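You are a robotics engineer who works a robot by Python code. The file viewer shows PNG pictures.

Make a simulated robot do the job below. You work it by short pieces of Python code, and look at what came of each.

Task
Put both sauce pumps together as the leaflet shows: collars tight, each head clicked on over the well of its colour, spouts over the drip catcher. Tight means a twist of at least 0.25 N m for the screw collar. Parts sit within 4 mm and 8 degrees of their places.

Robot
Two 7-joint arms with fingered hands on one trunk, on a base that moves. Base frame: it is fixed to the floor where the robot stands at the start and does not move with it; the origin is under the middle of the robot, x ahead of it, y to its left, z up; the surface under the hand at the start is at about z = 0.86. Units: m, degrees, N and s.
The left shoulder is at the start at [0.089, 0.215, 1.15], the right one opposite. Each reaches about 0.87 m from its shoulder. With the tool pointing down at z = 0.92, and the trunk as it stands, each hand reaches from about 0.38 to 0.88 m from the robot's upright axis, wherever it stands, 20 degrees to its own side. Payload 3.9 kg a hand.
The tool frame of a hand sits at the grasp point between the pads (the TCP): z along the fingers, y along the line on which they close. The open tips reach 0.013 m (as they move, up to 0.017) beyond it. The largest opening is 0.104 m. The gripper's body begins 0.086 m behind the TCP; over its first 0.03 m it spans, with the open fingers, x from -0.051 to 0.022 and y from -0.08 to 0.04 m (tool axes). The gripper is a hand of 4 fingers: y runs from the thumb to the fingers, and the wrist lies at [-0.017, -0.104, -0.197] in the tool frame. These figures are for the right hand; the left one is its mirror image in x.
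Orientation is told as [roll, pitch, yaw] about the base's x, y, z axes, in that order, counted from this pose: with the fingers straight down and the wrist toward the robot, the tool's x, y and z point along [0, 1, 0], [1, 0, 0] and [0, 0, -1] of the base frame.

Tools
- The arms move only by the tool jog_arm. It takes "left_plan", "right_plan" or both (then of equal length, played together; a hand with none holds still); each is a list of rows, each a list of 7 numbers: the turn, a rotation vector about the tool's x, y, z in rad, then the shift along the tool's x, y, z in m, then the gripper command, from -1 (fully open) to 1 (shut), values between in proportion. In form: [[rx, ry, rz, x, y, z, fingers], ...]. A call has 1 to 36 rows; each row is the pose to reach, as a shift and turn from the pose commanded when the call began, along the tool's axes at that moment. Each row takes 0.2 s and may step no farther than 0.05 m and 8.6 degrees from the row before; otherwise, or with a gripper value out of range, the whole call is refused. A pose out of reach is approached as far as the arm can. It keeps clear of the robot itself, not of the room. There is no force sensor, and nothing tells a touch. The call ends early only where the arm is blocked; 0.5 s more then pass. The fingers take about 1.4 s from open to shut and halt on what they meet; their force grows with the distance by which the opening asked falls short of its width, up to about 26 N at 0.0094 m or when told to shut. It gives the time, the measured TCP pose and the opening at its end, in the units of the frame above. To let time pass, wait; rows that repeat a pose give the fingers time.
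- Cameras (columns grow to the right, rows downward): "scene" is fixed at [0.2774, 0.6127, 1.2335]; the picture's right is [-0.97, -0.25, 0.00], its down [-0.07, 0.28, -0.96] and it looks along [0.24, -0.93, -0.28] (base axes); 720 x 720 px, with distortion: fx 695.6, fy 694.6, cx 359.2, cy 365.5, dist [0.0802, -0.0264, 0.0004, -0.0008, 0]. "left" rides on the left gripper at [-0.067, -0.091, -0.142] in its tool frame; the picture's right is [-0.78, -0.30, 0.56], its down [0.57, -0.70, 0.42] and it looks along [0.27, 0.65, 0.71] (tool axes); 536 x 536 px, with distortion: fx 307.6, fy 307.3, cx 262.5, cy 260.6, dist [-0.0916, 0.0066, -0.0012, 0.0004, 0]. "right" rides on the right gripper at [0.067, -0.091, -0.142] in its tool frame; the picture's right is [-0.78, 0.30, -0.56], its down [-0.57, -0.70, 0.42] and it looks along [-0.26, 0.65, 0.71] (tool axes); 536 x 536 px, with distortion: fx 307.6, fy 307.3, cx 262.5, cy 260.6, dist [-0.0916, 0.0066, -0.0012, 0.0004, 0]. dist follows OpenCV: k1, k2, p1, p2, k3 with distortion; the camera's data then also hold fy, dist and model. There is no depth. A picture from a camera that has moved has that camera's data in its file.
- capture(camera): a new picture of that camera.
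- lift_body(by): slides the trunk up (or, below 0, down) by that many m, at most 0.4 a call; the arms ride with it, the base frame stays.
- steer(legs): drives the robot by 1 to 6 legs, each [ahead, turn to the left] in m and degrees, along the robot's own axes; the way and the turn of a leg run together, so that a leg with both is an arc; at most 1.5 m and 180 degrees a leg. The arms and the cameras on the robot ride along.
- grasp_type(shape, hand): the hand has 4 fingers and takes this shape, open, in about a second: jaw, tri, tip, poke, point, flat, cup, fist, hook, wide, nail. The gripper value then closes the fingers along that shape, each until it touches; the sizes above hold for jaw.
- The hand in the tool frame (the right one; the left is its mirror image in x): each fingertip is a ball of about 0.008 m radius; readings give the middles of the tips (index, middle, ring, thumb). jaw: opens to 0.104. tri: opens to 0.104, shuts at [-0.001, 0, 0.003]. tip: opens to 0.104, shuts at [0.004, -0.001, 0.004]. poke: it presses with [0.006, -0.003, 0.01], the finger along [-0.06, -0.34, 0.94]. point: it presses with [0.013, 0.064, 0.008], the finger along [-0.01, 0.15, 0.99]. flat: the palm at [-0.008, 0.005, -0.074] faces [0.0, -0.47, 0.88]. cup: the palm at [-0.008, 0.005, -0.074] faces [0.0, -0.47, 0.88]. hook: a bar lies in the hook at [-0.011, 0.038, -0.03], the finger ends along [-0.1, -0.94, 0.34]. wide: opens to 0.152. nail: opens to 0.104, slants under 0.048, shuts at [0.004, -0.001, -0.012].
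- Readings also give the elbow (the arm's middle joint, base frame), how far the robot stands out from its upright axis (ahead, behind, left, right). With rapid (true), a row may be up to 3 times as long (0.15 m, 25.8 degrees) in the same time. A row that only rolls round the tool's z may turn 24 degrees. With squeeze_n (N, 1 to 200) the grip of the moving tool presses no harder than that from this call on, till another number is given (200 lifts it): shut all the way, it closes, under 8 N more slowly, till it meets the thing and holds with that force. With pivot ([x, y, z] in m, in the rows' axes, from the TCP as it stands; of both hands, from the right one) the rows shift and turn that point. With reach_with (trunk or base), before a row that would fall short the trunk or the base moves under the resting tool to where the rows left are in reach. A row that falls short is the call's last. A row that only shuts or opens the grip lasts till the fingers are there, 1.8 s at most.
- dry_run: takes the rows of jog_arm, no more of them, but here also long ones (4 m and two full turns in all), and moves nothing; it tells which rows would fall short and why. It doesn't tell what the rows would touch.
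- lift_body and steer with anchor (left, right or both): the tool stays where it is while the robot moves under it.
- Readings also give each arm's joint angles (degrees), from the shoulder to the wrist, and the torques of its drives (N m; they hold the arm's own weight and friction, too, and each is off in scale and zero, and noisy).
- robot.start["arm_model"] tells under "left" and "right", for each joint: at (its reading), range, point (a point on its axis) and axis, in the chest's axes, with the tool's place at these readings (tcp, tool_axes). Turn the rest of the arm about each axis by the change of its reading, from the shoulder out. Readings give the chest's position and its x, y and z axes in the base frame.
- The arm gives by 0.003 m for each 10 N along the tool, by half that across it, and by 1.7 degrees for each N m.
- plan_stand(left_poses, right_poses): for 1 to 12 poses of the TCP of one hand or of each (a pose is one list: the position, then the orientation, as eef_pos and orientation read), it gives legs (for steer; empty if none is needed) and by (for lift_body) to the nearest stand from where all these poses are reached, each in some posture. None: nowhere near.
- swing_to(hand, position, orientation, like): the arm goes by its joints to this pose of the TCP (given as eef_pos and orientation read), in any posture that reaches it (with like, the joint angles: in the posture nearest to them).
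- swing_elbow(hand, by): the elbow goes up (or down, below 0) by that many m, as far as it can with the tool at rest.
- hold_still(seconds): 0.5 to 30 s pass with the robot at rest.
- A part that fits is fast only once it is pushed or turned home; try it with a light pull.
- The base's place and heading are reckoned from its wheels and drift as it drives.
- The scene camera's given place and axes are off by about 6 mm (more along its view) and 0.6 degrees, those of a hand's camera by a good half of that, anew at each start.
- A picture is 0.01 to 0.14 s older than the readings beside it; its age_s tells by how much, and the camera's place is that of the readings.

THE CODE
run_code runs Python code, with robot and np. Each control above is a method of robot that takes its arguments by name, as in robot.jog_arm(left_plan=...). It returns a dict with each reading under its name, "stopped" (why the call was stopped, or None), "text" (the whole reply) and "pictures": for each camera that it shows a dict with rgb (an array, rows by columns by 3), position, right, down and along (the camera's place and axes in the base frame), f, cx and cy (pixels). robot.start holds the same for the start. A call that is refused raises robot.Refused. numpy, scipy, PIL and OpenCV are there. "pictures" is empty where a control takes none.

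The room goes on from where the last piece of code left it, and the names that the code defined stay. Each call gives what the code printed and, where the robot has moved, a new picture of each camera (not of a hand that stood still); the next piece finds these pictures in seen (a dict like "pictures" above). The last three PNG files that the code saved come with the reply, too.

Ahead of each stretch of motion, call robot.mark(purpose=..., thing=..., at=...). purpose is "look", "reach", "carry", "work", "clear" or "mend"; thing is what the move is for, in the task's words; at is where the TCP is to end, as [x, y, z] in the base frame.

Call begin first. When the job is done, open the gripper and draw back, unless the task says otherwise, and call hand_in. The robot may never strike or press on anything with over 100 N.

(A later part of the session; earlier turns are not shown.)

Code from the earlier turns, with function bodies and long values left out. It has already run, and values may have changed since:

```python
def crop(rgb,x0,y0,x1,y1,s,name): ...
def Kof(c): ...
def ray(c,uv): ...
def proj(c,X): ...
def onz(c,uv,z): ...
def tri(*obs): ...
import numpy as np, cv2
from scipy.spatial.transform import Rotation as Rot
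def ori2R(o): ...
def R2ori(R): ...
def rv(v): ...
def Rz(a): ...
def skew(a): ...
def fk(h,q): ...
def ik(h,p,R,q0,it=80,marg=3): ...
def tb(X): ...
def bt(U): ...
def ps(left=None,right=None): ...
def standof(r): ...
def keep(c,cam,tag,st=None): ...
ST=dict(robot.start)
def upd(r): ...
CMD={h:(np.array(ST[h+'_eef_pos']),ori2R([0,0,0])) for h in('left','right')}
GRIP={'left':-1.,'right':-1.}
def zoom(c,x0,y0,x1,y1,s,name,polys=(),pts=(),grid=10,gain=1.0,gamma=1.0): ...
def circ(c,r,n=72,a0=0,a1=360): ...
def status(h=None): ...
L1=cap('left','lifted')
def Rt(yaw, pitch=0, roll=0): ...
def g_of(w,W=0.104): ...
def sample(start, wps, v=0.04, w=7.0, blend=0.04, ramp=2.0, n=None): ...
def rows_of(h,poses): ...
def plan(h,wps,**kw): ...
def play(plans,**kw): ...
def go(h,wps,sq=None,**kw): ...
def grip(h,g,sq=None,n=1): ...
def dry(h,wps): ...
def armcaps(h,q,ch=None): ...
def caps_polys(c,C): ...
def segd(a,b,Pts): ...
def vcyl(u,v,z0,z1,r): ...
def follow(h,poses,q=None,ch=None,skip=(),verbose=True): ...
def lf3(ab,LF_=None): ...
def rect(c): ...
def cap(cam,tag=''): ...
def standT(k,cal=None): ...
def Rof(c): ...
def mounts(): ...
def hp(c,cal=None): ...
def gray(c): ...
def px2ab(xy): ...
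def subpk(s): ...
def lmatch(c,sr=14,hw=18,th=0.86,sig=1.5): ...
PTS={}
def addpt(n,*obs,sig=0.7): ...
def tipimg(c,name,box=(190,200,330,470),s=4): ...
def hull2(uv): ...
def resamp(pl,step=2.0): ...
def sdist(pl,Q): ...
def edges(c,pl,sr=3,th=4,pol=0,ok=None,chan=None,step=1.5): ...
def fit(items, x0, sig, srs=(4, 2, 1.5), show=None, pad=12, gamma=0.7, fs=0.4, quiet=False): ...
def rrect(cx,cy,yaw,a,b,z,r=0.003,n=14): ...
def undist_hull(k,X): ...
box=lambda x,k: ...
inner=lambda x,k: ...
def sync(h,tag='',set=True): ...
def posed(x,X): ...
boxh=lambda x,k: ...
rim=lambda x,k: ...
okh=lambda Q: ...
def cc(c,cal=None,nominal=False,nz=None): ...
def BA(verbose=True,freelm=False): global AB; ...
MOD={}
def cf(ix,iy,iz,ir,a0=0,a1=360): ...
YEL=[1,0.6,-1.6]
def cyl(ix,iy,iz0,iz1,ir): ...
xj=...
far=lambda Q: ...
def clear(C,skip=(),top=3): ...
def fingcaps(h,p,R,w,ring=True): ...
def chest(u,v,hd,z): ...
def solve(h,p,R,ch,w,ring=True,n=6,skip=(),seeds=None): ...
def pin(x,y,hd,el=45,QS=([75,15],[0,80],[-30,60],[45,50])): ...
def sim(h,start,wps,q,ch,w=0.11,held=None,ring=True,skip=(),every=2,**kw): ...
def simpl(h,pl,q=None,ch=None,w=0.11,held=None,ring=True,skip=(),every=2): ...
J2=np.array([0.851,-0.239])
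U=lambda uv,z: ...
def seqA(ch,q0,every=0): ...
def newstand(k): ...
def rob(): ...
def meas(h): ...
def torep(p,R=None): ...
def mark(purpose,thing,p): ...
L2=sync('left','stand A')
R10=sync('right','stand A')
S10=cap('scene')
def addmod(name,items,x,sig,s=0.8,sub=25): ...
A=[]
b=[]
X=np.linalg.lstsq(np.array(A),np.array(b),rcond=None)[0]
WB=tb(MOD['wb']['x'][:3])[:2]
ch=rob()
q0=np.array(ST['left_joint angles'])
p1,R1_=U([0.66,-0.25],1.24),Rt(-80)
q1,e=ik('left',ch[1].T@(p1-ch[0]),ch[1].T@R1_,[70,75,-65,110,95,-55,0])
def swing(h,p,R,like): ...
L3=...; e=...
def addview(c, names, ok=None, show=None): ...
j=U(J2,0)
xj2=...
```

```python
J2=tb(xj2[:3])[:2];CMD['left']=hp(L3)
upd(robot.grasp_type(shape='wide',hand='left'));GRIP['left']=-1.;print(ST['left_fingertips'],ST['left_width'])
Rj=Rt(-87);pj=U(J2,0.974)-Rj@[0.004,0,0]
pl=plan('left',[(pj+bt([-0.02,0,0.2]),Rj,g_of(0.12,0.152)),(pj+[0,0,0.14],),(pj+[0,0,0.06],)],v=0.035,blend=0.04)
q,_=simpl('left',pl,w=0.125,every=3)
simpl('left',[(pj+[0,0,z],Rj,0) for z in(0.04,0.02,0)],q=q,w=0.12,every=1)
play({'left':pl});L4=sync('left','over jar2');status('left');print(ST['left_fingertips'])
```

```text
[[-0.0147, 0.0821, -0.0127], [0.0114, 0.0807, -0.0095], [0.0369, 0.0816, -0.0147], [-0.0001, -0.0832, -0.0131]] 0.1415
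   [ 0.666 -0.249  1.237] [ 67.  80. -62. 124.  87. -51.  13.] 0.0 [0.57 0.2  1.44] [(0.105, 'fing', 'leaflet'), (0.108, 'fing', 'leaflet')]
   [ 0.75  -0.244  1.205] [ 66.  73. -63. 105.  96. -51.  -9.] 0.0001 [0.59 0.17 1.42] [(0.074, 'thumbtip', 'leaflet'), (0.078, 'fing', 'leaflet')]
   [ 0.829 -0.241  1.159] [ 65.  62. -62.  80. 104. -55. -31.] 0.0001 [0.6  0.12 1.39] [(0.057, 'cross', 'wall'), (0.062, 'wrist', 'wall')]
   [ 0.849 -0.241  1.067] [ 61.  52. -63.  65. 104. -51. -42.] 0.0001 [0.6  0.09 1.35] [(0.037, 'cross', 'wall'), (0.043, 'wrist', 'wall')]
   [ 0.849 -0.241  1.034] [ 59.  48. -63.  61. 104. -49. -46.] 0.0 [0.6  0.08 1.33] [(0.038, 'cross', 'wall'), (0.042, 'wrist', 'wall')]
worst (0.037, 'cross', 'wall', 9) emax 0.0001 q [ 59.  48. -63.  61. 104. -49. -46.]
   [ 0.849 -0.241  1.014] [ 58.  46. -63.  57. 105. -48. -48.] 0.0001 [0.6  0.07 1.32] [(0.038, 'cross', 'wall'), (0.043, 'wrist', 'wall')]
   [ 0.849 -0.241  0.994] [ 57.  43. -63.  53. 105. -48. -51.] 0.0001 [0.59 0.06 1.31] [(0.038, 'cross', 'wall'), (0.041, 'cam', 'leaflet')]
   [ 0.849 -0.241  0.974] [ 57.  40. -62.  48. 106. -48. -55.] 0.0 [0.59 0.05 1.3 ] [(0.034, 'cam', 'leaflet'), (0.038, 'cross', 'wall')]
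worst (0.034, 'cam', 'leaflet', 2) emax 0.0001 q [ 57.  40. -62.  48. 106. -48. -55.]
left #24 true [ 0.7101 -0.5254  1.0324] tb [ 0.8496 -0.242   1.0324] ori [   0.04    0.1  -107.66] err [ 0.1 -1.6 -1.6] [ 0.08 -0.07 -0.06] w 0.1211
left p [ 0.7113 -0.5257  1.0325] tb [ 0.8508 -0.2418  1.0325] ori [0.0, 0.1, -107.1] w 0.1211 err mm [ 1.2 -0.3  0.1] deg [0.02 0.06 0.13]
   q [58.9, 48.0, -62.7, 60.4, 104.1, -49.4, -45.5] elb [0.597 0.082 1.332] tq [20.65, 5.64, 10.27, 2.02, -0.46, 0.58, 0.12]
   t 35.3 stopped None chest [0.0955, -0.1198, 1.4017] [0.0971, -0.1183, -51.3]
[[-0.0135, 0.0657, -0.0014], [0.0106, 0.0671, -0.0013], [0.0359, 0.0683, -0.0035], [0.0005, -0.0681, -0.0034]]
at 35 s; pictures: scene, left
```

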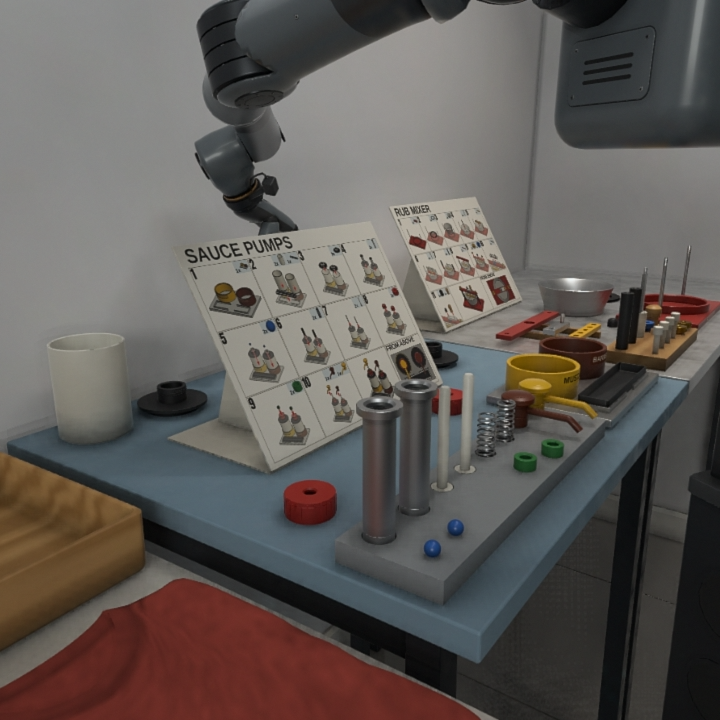

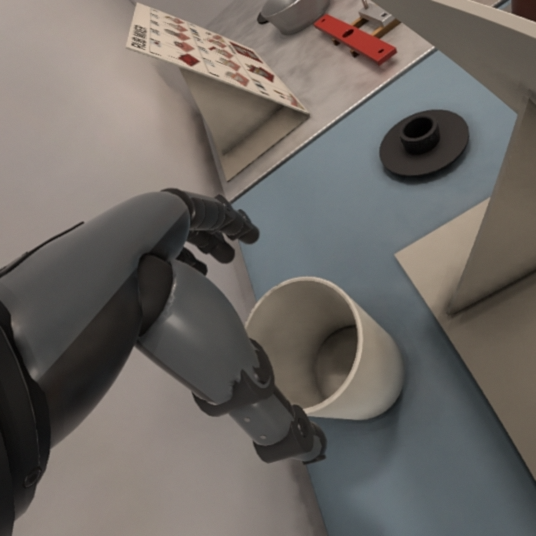

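```python
okj=lambda Q:(Q[:,1]-0<416)&((Q[:,0]>305)|(Q[:,1]<318))|(Q[:,0]>315)
xj2=fit([(L4,cyl(0,1,2,3,4),dict(ok=okj)),(L4,cf(0,1,3,5),dict(ok=okj)),(L3,cf(0,1,3,5),dict(ok=lambda Q:(Q[:,1]>432)|((Q[:,0]<240)&(Q[:,1]>410))))],[xj2[0],xj2[1],0.862,0.991,0.048,0.0442],[.005,.005,.003,.003,.001,.001],srs=(4,2,1.5),show='a.png');print(tb(xj2[:3]))
p,R=hp(L4);print(R.T@(np.r_[xj2[:2],xj2[3]]-p))
```

```text
fit [ 0.7142 -0.5256  0.8659  0.9899  0.0478  0.0447] 
 sd [0.0001 0.0004 0.0012 0.0006 0.0002 0.0002]
   [(24, 215, 0.13, -0.03), (24, 168, 0.11, 0.0), (23, 65, 0.09, 0.04)]
[ 0.8535 -0.2407  0.8659]
[ 0.004  -0.0009  0.0426]
at 35 s; pictures: a.png
```

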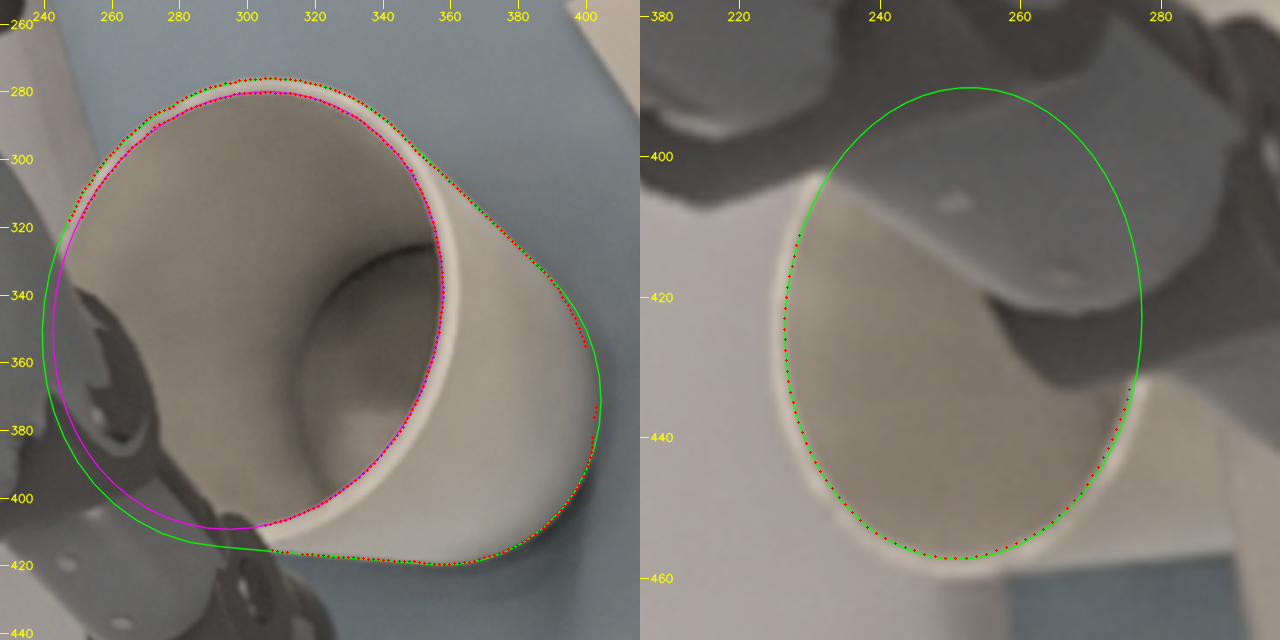

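```python
pj=np.r_[xj2[:2],0.975]-Rj@[0.004,0,0]
go('left',[(pj,Rj)],v=0.022)
grip('left',1,sq=16);print(ST['left_width'],ST['left_fingertips'])
L5=sync('left','jar2 gripped',set=False)
mark('carry','jar into the brown well',U(WB,0.988))
go('left',[(pj+[0,0,0.05],)],v=0.025)
L6=sync('left','jar2 lifted',set=False);print(ST['left_width'],ST['left_fingertips']);status('left')
```

```text
0.0914 [[-0.0125, 0.0581, 0.0028], [0.0112, 0.0506, 0.0045], [0.0337, 0.0486, 0.0003], [0.0002, -0.0604, 0.0009]]
left #25 true [ 0.7106 -0.5253  0.9765] tb [ 0.85   -0.2416  0.9765] ori [  -0.06    0.19 -107.6 ] err [ 0.2 -0.8  1.5] [ 0.2  0.  -0. ] w 0.0914
left #26 true [ 0.7111 -0.5247  1.0272] tb [ 0.8502 -0.241   1.0272] ori [  -0.27   -0.14 -107.58] err [ 0.6 -0.2  2.2] [-0.05  0.3   0.02] w 0.0905
0.0905 [[-0.0118, 0.0571, 0.0034], [0.0104, 0.0513, 0.0042], [0.0335, 0.0488, 0.0003], [-0.0001, -0.055, 0.0021]]
left p [ 0.7112 -0.524   1.0261] tb [ 0.8501 -0.2402  1.0261] ori [-0.3, -0.1, -107.1] w 0.0905 err mm [0.8 0.5 1.1] deg [0.   0.34 0.06]
   q [58.0, 47.0, -61.7, 58.9, 104.0, -49.5, -46.8] elb [0.594 0.08  1.326] tq [22.14, 5.44, 11.34, 1.81, -0.21, 0.56, 0.14]
   t 39.3 stopped None chest [0.0957, -0.1194, 1.4043] [0.0971, -0.1183, -51.3]
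at 39 s; pictures: scene, left
```

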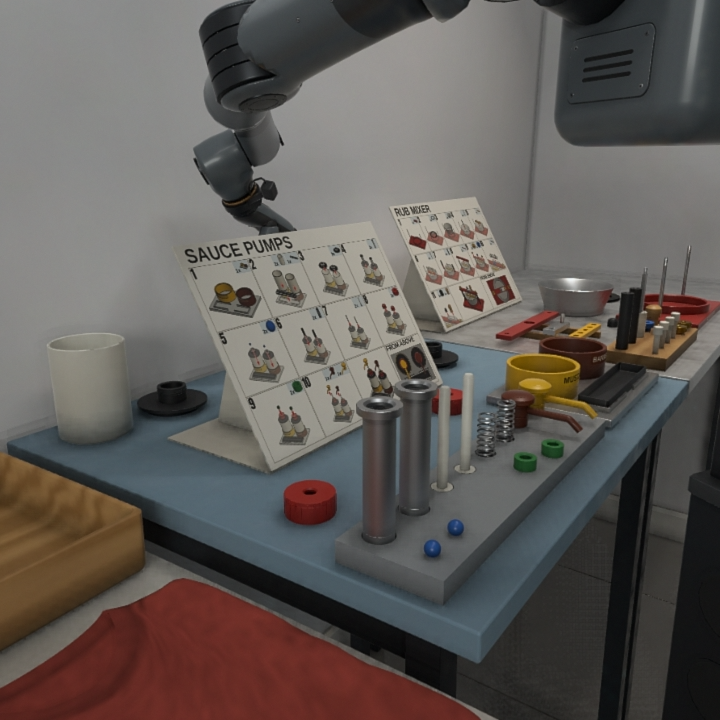

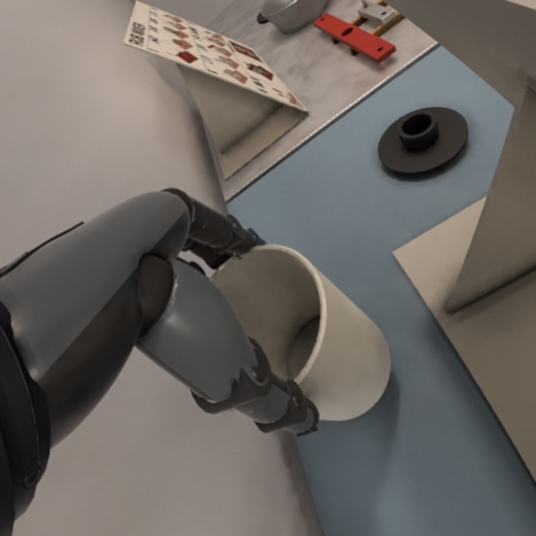

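```python
def ax3(x,dz,r,n=48,a0=0,a1=360):return circ([0,0,dz],r,n,a0,a1)@rv([x[3],x[4],0]).T+x[:3]
def axh(*prof):return lambda x,k:undist_hull(k,np.vstack([ax3(x,dz,r) for dz,r in prof]))
def axc(dz,r,a0=0,a1=360):return lambda x,k:proj(k,ax3(x,dz,r,60,a0,a1))
def inhand(c,x,dz=0):
    p,R=hp(c);a=rv([x[3],x[4],0])[:,2];top=R.T@(x[:3]-p);print('  in hand: top',np.round(top*1e3,1),'tilt deg (tool x,y)',np.round(np.degrees((R.T@-a)[:2]),2),'ref',np.round(R.T@(x[:3]+a*dz-p)*1e3,1));return top,R.T@a
JARH=axh((0,0.0478),(-0.1255,0.0478),(-0.129,0.045));JARI=axc(0,0.0446)
okjh=lambda Q:((Q[:,0]>322)|((Q[:,0]>268)&(Q[:,1]<330)))
okji=lambda Q:((Q[:,0]>305)&(Q[:,1]<372))|((Q[:,0]>222)&(Q[:,1]<275))
def fitjar(c,show=None,x0=None):
    p,R=hp(c)
    if x0 is None:x0=[*(p+R@[0.004,0,-0.014]),0,0]
    x=fit([(c,JARH,dict(ok=okjh)),(c,JARI,dict(ok=okji))],x0,[.003,.003,.003,.04,.04],srs=(7,4,2,1.5),show=show);return x,inhand(c,x,-0.13)
x5,_=fitjar(L5,'b.png');x6,hj=fitjar(L6,'a.png')
```

```text
fit [ 0.7157 -0.5222  0.9903 -0.0029  0.0004] 
 sd [0.     0.0002 0.0002 0.001  0.0008]
   [(25, 167, 0.13, -0.03), (25, 117, 0.06, -0.03)]
  in hand: top [  3.9  -4.5 -13.8] tilt deg (tool x,y) [0.09 0.36] ref [  4.1  -3.7 116.2]
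fit [ 0.7165 -0.5231  1.0405 -0.0055  0.0044] 
 sd [0.     0.0002 0.0003 0.001  0.0007]
   [(26, 188, 0.1, -0.04), (26, 122, 0.09, -0.02)]
  in hand: top [  4.7  -3.2 -13.3] tilt deg (tool x,y) [0.13 0.24] ref [  5.   -2.6 116.7]
at 39 s; pictures: b.png, a.png
```

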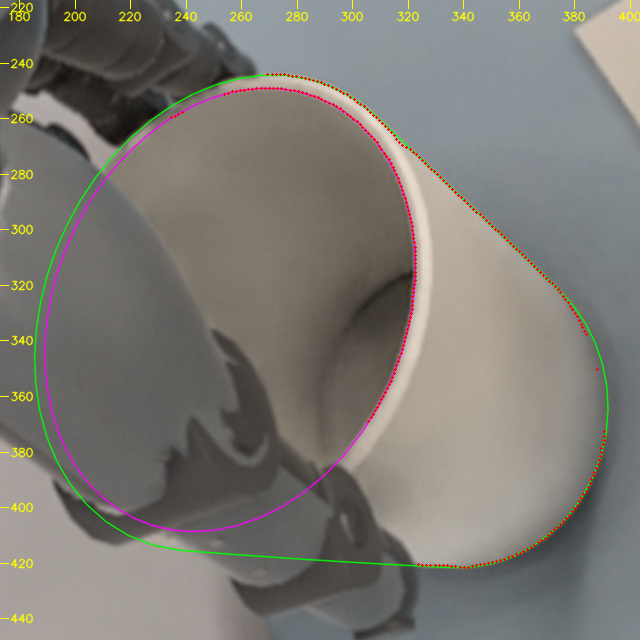

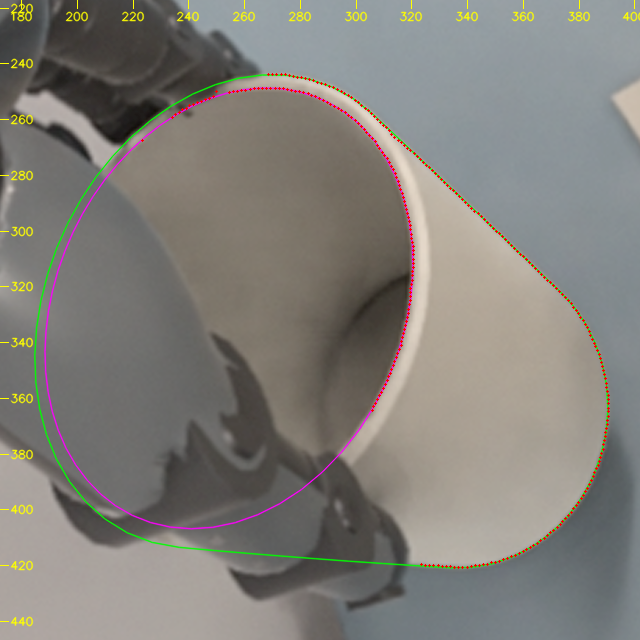

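```python
WY=tb(MOD['wy']['x'][:3])[:2];WB=tb(MOD['wb']['x'][:3])[:2];print(WY,WB)
def toolfor(h,X,R,off):return np.array(X)-R@np.array(off)
offj=np.array([0.005,-0.0026,0.1167]);Rw=Rt(-65)
pw=toolfor('left',U(WB,0.94),Rw,offj)
pl=plan('left',[(np.r_[pj[:2],1.285],),(U([0.66,-0.36],1.285),Rt(-75)),(pw+[0,0,0.07],Rw),(pw,)],v=0.04,blend=0.05)
q,_=simpl('left',pl,w=0.1,held=(0.02,0.08,0.055),skip=('wells',),every=3)
```

```text
[ 0.41   -0.3527] [ 0.4091 -0.4877]
   [ 0.85  -0.241  1.035] [ 58.  48. -62.  61. 103. -49. -45.] 0.0 [0.6  0.08 1.33] [(0.037, 'cross', 'wall'), (0.042, 'held', 'wall')]
   [ 0.85  -0.241  1.14 ] [ 64.  57. -61.  72. 104. -56. -36.] 0.0 [0.61 0.1  1.38] [(0.036, 'cross', 'wall'), (0.042, 'held', 'wall')]
   [ 0.847 -0.243  1.252] [ 73.  62. -58.  75. 106. -65. -30.] 0.0 [0.61 0.11 1.42] [(0.039, 'cross', 'wall'), (0.045, 'held', 'wall')]
   [ 0.778 -0.286  1.285] [ 76.  65. -61.  93.  99. -61.  -9.] 0.0 [0.6  0.12 1.44] [(0.051, 'held', 'leaflet'), (0.114, 'held', 'wall')]
   [ 0.681 -0.347  1.283] [ 80.  63. -66. 109.  84. -57.  21.] 0.0 [0.61 0.1  1.45] [(0.037, 'held', 'leaflet'), (0.136, 'held', 'strut')]
   [ 0.589 -0.397  1.241] [ 80.  53. -73. 116.  65. -59.  46.] 0.0 [0.61 0.06 1.43] [(0.09, 'held', 'leaflet'), (0.168, 'fing', 'leaflet')]
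   [ 0.5   -0.443  1.185] [ 79.  38. -80. 115.  49. -64.  65.] 0.0 [ 0.6  -0.01  1.39] [(0.157, 'held', 'leaflet'), (0.22, 'fing', 'leaflet')]
   [ 0.419 -0.485  1.124] [ 77.  21. -86. 106.  38. -68.  78.] 0.0 [ 0.57 -0.08  1.35] [(0.199, 'elbow', 'leaflet'), (0.211, 'held', 'heads')]
   [ 0.406 -0.492  1.057] [ 72.  15. -93.  99.  31. -64.  82.] 0.0002 [ 0.55 -0.09  1.32] [(0.179, 'elbow', 'leaflet'), (0.194, 'fore', 'leaflet')]
worst (0.031, 'held', 'leaflet', 11) emax 0.0002 q [ 72.  15. -93.  99.  31. -64.  82.]
at 39 s; pictures: none, as the robot has not moved
```

```python
play({'left':pl});L7=sync('left','jar2 over well');S11=cap('scene');status('left')
x7,hj=fitjar(L7,'a.png')
```

```text
left #27 true [ 0.2069 -0.6013  1.0573] tb [ 0.4052 -0.49    1.0573] ori [ -0.14  -0.18 -85.95] err [0.4 2.1 0.6] [-0.19  0.13 -0.35] w 0.0911
left p [ 0.2066 -0.602   1.0574] tb [ 0.4052 -0.4908  1.0574] ori [-0.1, -0.2, -85.4] w 0.0911 err mm [-0.2 -0.7  0.1] deg [-0.01 -0.02  0.11]
   q [71.6, 15.6, -92.2, 99.4, 29.8, -64.1, 81.5] elb [ 0.55  -0.083  1.318] tq [16.34, 1.15, 13.73, 2.13, -1.67, 0.26, 0.15]
   t 44.7 stopped None chest [0.0947, -0.1186, 1.4041] [0.0971, -0.1183, -51.3]
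fit [ 0.2116 -0.5975  1.0699  0.0028  0.0182] 
 sd [0.     0.0002 0.0002 0.0011 0.0006]
   [(27, 177, 0.14, -0.02), (27, 123, 0.09, -0.04)]
  in hand: top [  5.   -3.4 -12.6] tilt deg (tool x,y) [-0.89 -0.41] ref [  2.9  -4.3 117.4]
at 45 s; pictures: scene, left, a.png
```

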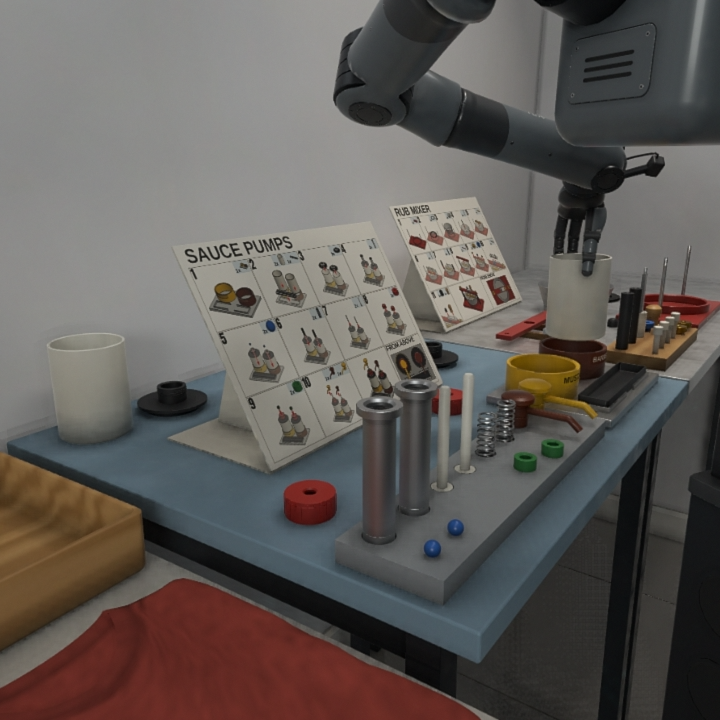

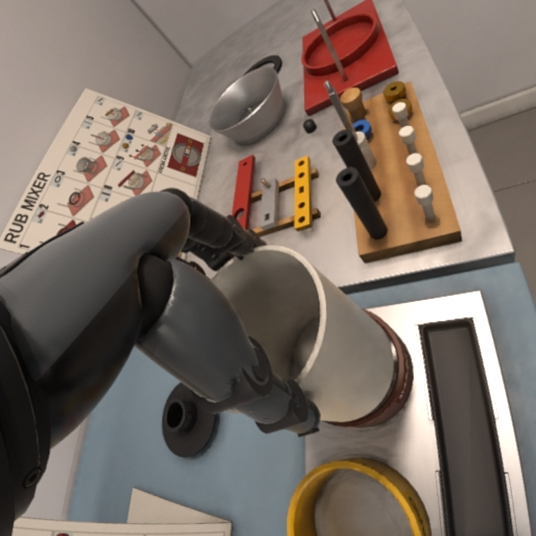

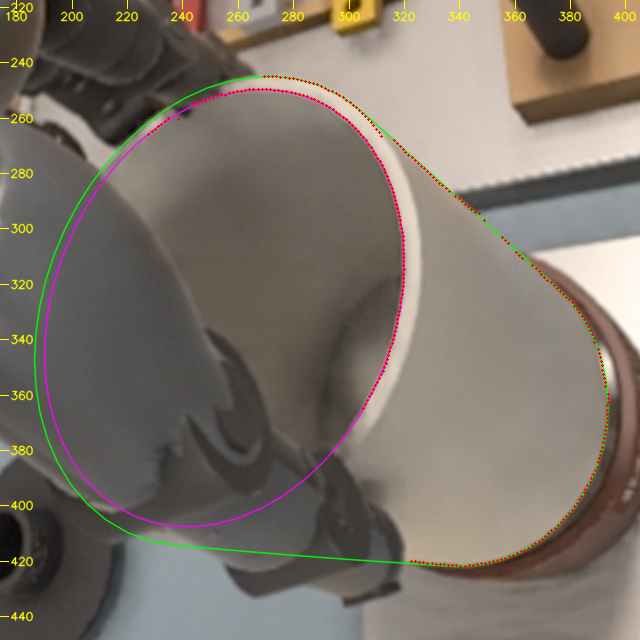

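```python
zoom(L7,340,280,500,440,7,'b.png',gamma=0.6,pts=[proj(cc(L7),PTS['baseFR']['X'])],polys=[cf(0,1,2,3)(MOD['wb']['x'],cc(L7)),cf(0,1,5,4)(MOD['wb']['x'],cc(L7))])
its=[(L7,cf(0,1,2,3),dict(chan=YEL,ok=lambda Q:Q[:,0]<370)),(L7,cf(0,1,5,4),{})]
x=fit(its,MOD['wy']['x'],[.002,.002,1e-5,1e-5,1e-5,1e-5],srs=(3,1.5));print((x-MOD['wy']['x'])[:2]*1e3);addmod('wy',its,x,None)
x7b=fit([(L7,JARH,dict(ok=okjh)),(L7,JARI,dict(ok=okji)),(S11,JARH,dict(ok=lambda Q:(Q[:,1]>262)))],x7,[.003,.003,.003,.04,.04],srs=(3,2,1.5),show='a.png')
for x in (x7,x7b):print(tb(ax3(x,-0.13,0)[0]),WB)
```

```text
fit [ 0.2596 -0.4747  0.9201  0.0548  0.0489  0.9187] 
 sd [0.0001 0.     0.     0.     0.     0.    ]
   [(27, 88, 0.09, 0.04), (27, 129, 0.15, -0.11)]
[-0.0919 -0.3428]
fit [ 0.2117 -0.5979  1.0691  0.0053  0.0185] 
 sd [0.     0.0002 0.0002 0.0011 0.0006]
   [(27, 176, 0.17, 0.0), (27, 125, 0.13, -0.08), (28, 127, 0.29, 0.28)]
[ 0.406  -0.4853  0.9399] [ 0.4091 -0.4877]
[ 0.4061 -0.4854  0.9392] [ 0.4091 -0.4877]
at 45 s; pictures: b.png, a.png
```

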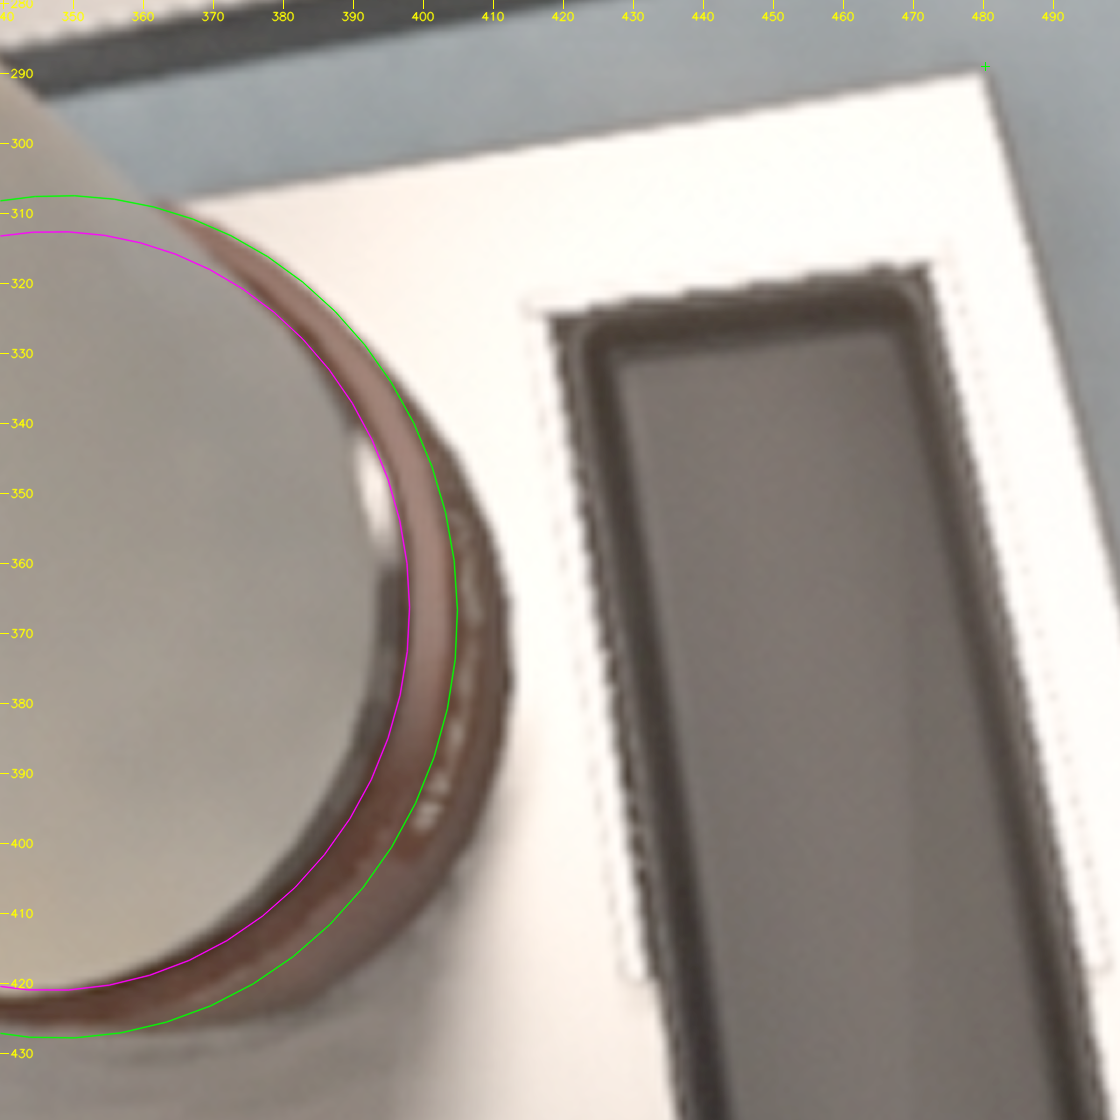

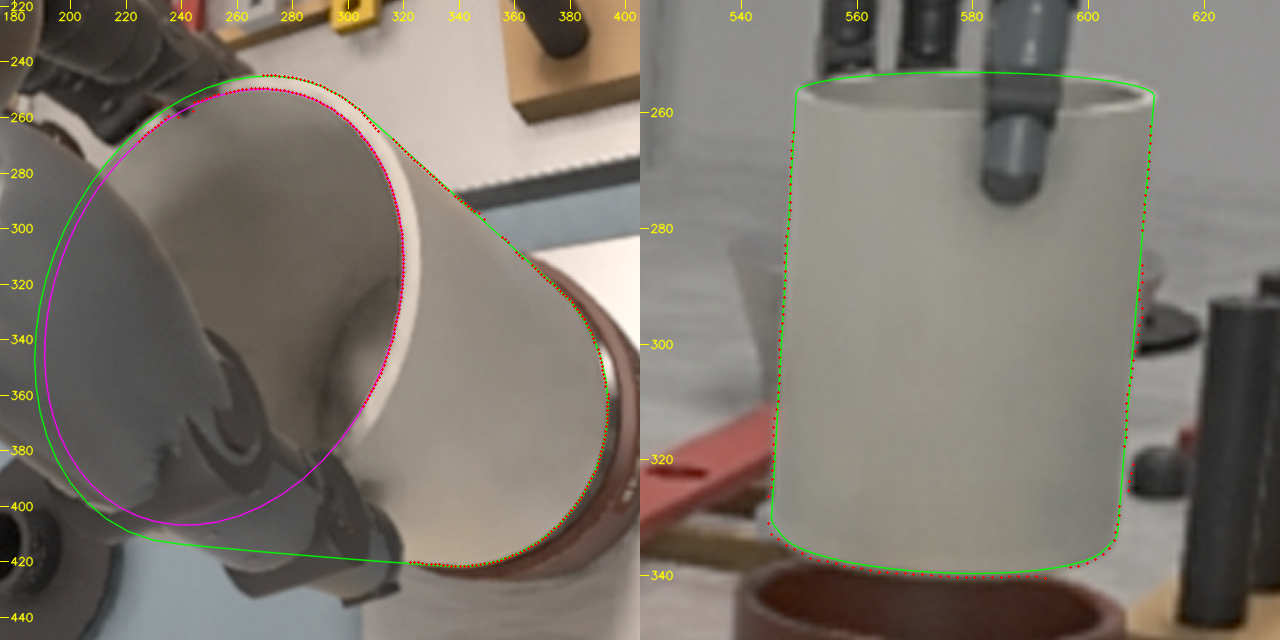

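```python
def align(c,x,dz,target,yaw=0):
    p,R=hp(c);Q=Rz(yaw)@rv([x[3],x[4],0]).T;P0=ax3(x,dz,0)[0]
    return np.array(target)+Q@(p-P0),Q@R
CMD['left']=hp(L7)
pa,Ra=align(L7,x7b,-0.13,U(WB,0.9125))
go('left',[(pa+[0,0,0.014],Ra),(pa,Ra)],v=0.01,blend=0.004)
L8=sync('left','jar2 in mouth',set=False)
x8,_=fitjar(L8);print(tb(ax3(x8,-0.13,0)[0]))
```

```text
left #29 true [ 0.2069 -0.6058  1.0345] tb [ 0.4068 -0.4943  1.0345] ori [  0.66  -0.47 -85.71] err [ 0.2 -2.   3.9] [0.07 0.24 0.24] w 0.0901
fit [ 0.2111 -0.6014  1.0473 -0.0007  0.0256] 
 sd [0.0001 0.0002 0.0003 0.0015 0.0006]
   [(29, 158, 0.26, -0.08), (29, 123, 0.1, -0.05)]
  in hand: top [  4.7  -4.  -12.8] tilt deg (tool x,y) [-2.13 -0.54] ref [ -0.1  -5.2 117.1]
[ 0.4062 -0.4899  0.9174]
at 46 s; pictures: scene, left
```

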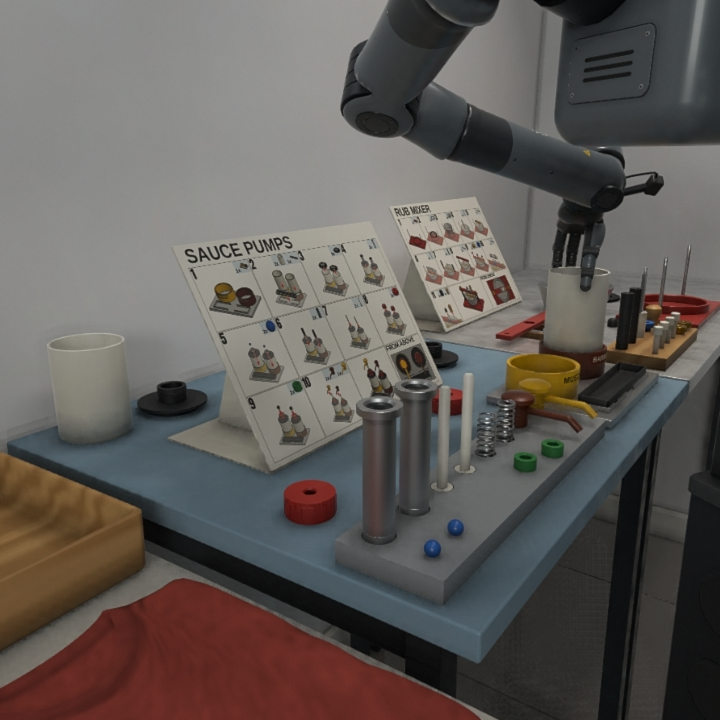

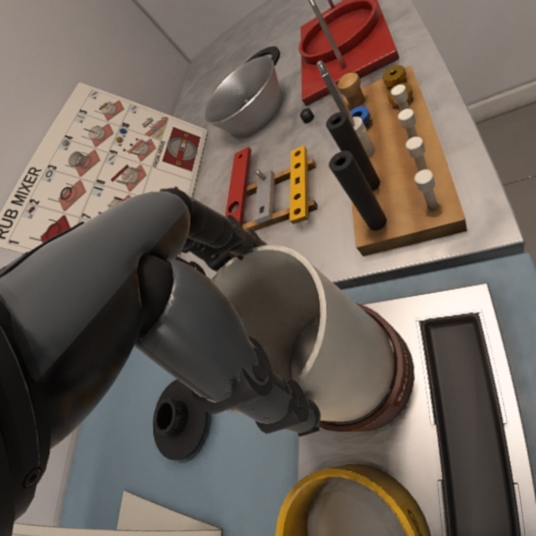

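```python
mark('mend','jar into the brown well',U(WB,0.988))
cp,cR=CMD['left']
go('left',[(cp+[0,0,0.008],),(cp+[0,0,0.009]+bt([0.003,0.0022,0]),)],v=0.008,blend=0.002,sq=22)
L9=sync('left','jar2 above rim',set=False);S12=cap('scene')
its=[(L9,cf(0,1,2,3),dict(chan=YEL,ok=lambda Q:Q[:,0]<370)),(L9,cf(0,1,5,4),{})]
x=fit(its,MOD['wy']['x'],[.002,.002,1e-5,1e-5,1e-5,1e-5],srs=(3,1.5),quiet=True);dw=(x-MOD['wy']['x'])[:3];print('well seen off by',tb(dw)*1e3);addmod('wy',its,x,None)
x9,_=fitjar(L9,'a.png',x0=np.r_[x8[:3]+hp(L9)[0]-hp(L8)[0],x8[3:]]);print(tb(ax3(x9,-0.13,0)[0]),WB)
zoom(S12,525,300,625,385,10,'b.png',gamma=0.7)
```

```text
left #30 true [ 0.211  -0.6046  1.042 ] tb [ 0.4102 -0.4917  1.042 ] ori [  0.67  -0.46 -85.75] err [ 0.8 -1.7  2.4] [0.08 0.23 0.2 ] w 0.089
well seen off by [ 0.1763 -0.3717 -0.0003]
fit [ 0.2154 -0.6028  1.0547 -0.01    0.0199] 
 sd [0.     0.0002 0.0002 0.0011 0.0006]
   [(30, 184, 0.13, -0.02), (30, 113, 0.07, -0.04)]
  in hand: top [  4.7  -1.3 -12.7] tilt deg (tool x,y) [-1.85  0.03] ref [  0.5  -1.2 117.3]
[ 0.4118 -0.4906  0.9247] [ 0.4091 -0.4877]
at 47 s; pictures: scene, left, a.png, b.png
```

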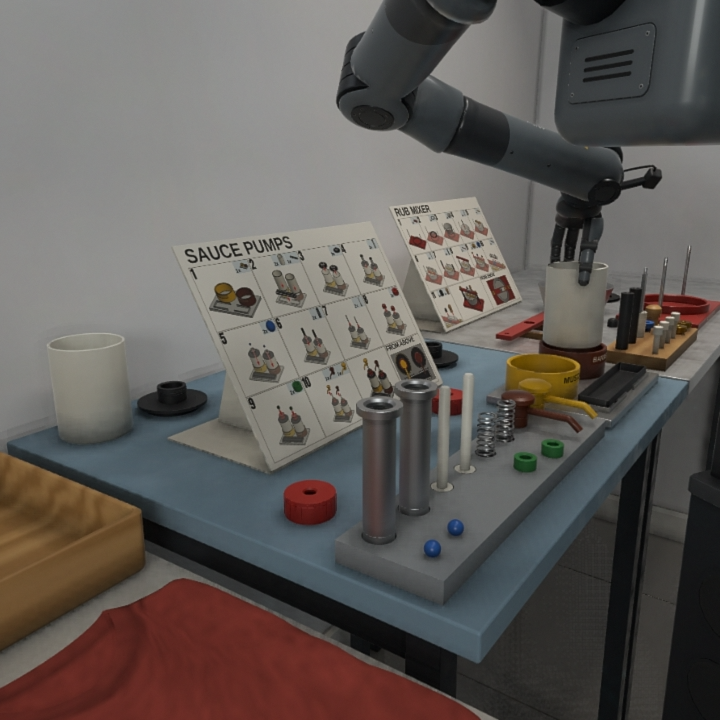

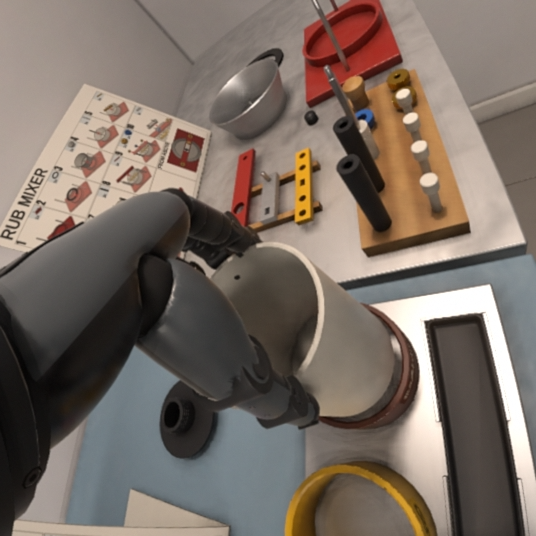

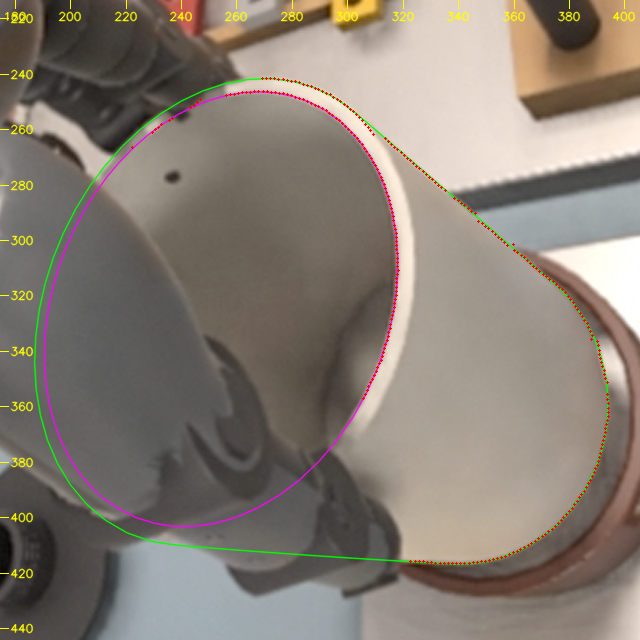

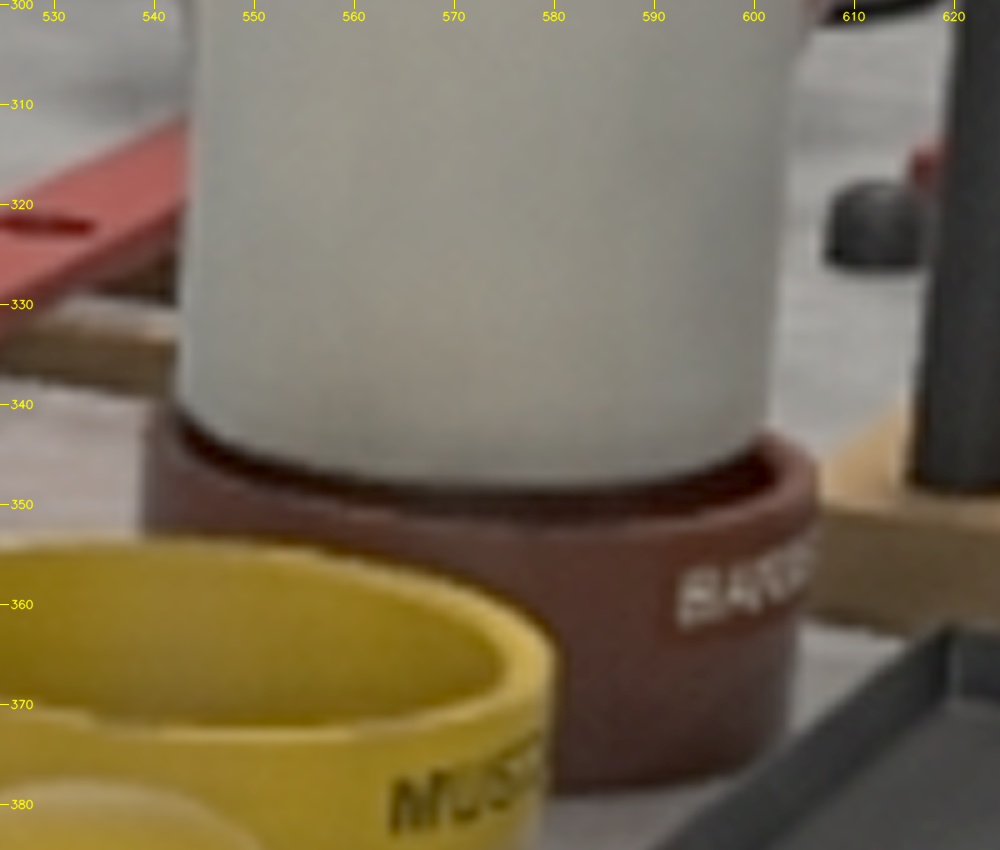

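```python
def corr(h,c,pa,Ra):
    # command that takes the true pose seen in picture c to (pa,Ra), keeping the present tracking offset
    p,R=hp(c);cp,cR=CMD[h];return cp+(pa-p),Ra@R.T@cR
pa,Ra=corr('left',L9,*align(L9,x9,-0.13,U(WB,0.9135)+dw))
play({'left':[(CMD['left'][0]*0.5+0.5*(pa+[0,0,0.011]),Rot.from_matrix([CMD['left'][1],Ra]).mean().as_matrix(),1),(pa+[0,0,0.011],Ra,1),(pa+[0,0,0.01],Ra,1),(pa+[0,0,0.007],Ra,1),(pa+[0,0,0.003],Ra,1),(pa,Ra,1)]})
L10=sync('left','jar2 in mouth',set=False)
x10,_=fitjar(L10,x0=np.r_[x9[:3]+hp(L10)[0]-hp(L9)[0],0,0]);print(tb(ax3(x10,-0.13,0)[0]),tb(x10[:3]),WB)
```

```text
left #32 true [ 0.2064 -0.6028  1.0304] tb [ 0.4053 -0.4916  1.0304] ori [  2.03  -0.25 -85.62] err [-0.  -2.   2.1] [-0.19  0.02  0.34] w 0.0891
fit [ 0.2106 -0.6004  1.0436 -0.0048  0.0137] 
 sd [0.0001 0.0002 0.0003 0.0014 0.0007]
   [(32, 166, 0.28, -0.09), (32, 114, 0.16, -0.08)]
  in hand: top [  4.9  -2.  -13.1] tilt deg (tool x,y) [-2.84 -0.04] ref [ -1.6  -2.1 116.8]
[ 0.4069 -0.4891  0.9136] [ 0.4084 -0.4879  1.0436] [ 0.4091 -0.4877]
at 49 s; pictures: scene, left
```

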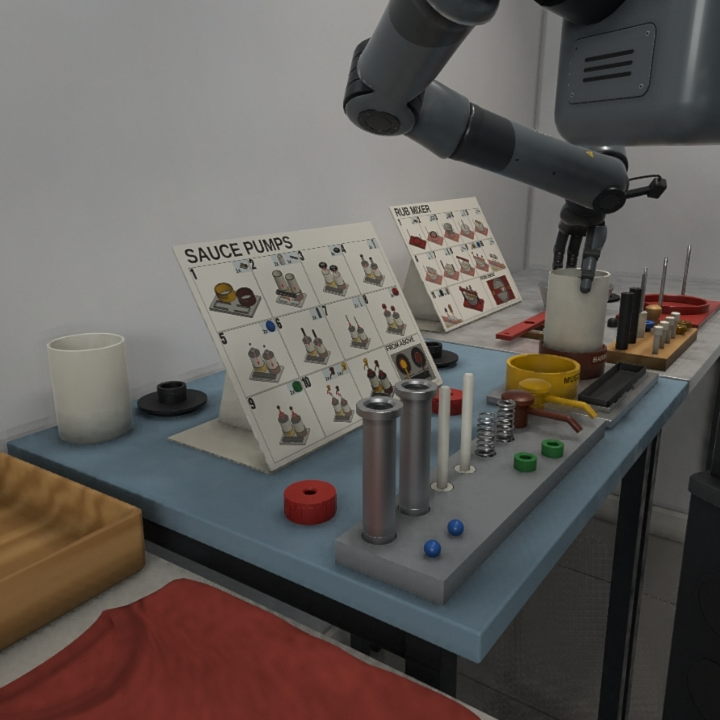

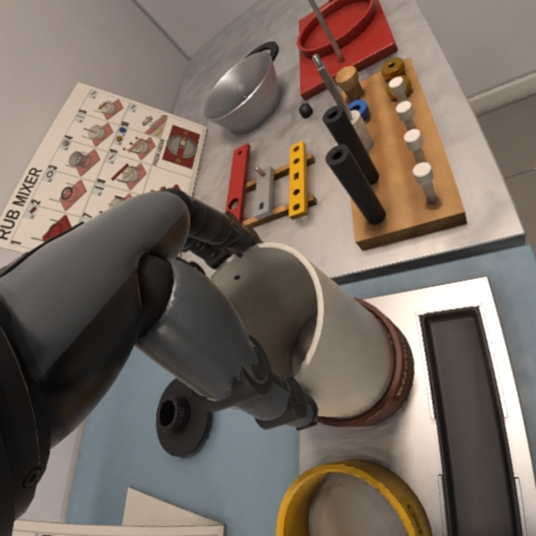

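```python
def now(h,tag=''):
    c=cap(h,tag);p1,R1=hp(c);p2,R2=meas(h);return c,0.6*p1+0.4*p2,R1
def descend(h,steps,tol=0.002,v=0.012,e0=None,side=None,ramp=1.0):
    # straight down in stages; stops when the hand stays behind its aim
    if e0 is None:c,p,R=now(h);e0=p-CMD[h][0]
    for d in steps:
        go(h,[(CMD[h][0]+[0,0,-d]+(0 if side is None else side),)],v=v,ramp=ramp);side=None
        c,p,R=now(h,'descend');e=p-CMD[h][0]-e0
        print('  #%d z %.4f lag mm'%(c['i'],p[2]),np.round(tb(e)*1e3,1),'w',ST[h+'_width'],'tq',ST[h+'_joint torques'])
        if e[2]>tol or ST['stopped']:return False,c
    return True,c
mark('carry','jar into the brown well',U(WB,0.988))
ok,c=descend('left',[0.02,0.0225],side=bt([0.0008,0.0,0]))
x,_=fitjar(c,x0=np.r_[x10[:3]+hp(c)[0]-hp(L10)[0],0,0]);print(tb(x[:3]))
```

```text
#34 z 1.0099 lag mm [ 0.3  1.6 -0.2] w 0.0891 tq [15.5, 0.5, 12.93, 2.89, -1.78, 0.05, 0.19]
  #35 z 0.9918 lag mm [-0.2  0.9  4.1] w 0.0896 tq [12.64, 1.11, 7.4, 2.87, -0.33, 0.17, 0.14]
fit [ 0.2125 -0.6027  1.0034 -0.0135 -0.0025] 
 sd [0.0001 0.0002 0.0003 0.0013 0.0009]
   [(35, 143, 0.24, -0.01), (35, 110, 0.07, -0.01)]
  in hand: top [  5.7   0.2 -11. ] tilt deg (tool x,y) [-1.91  0.41] ref [  1.4   1.1 118.9]
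[ 0.411  -0.4894  1.0034]
at 51 s; pictures: scene, left
```

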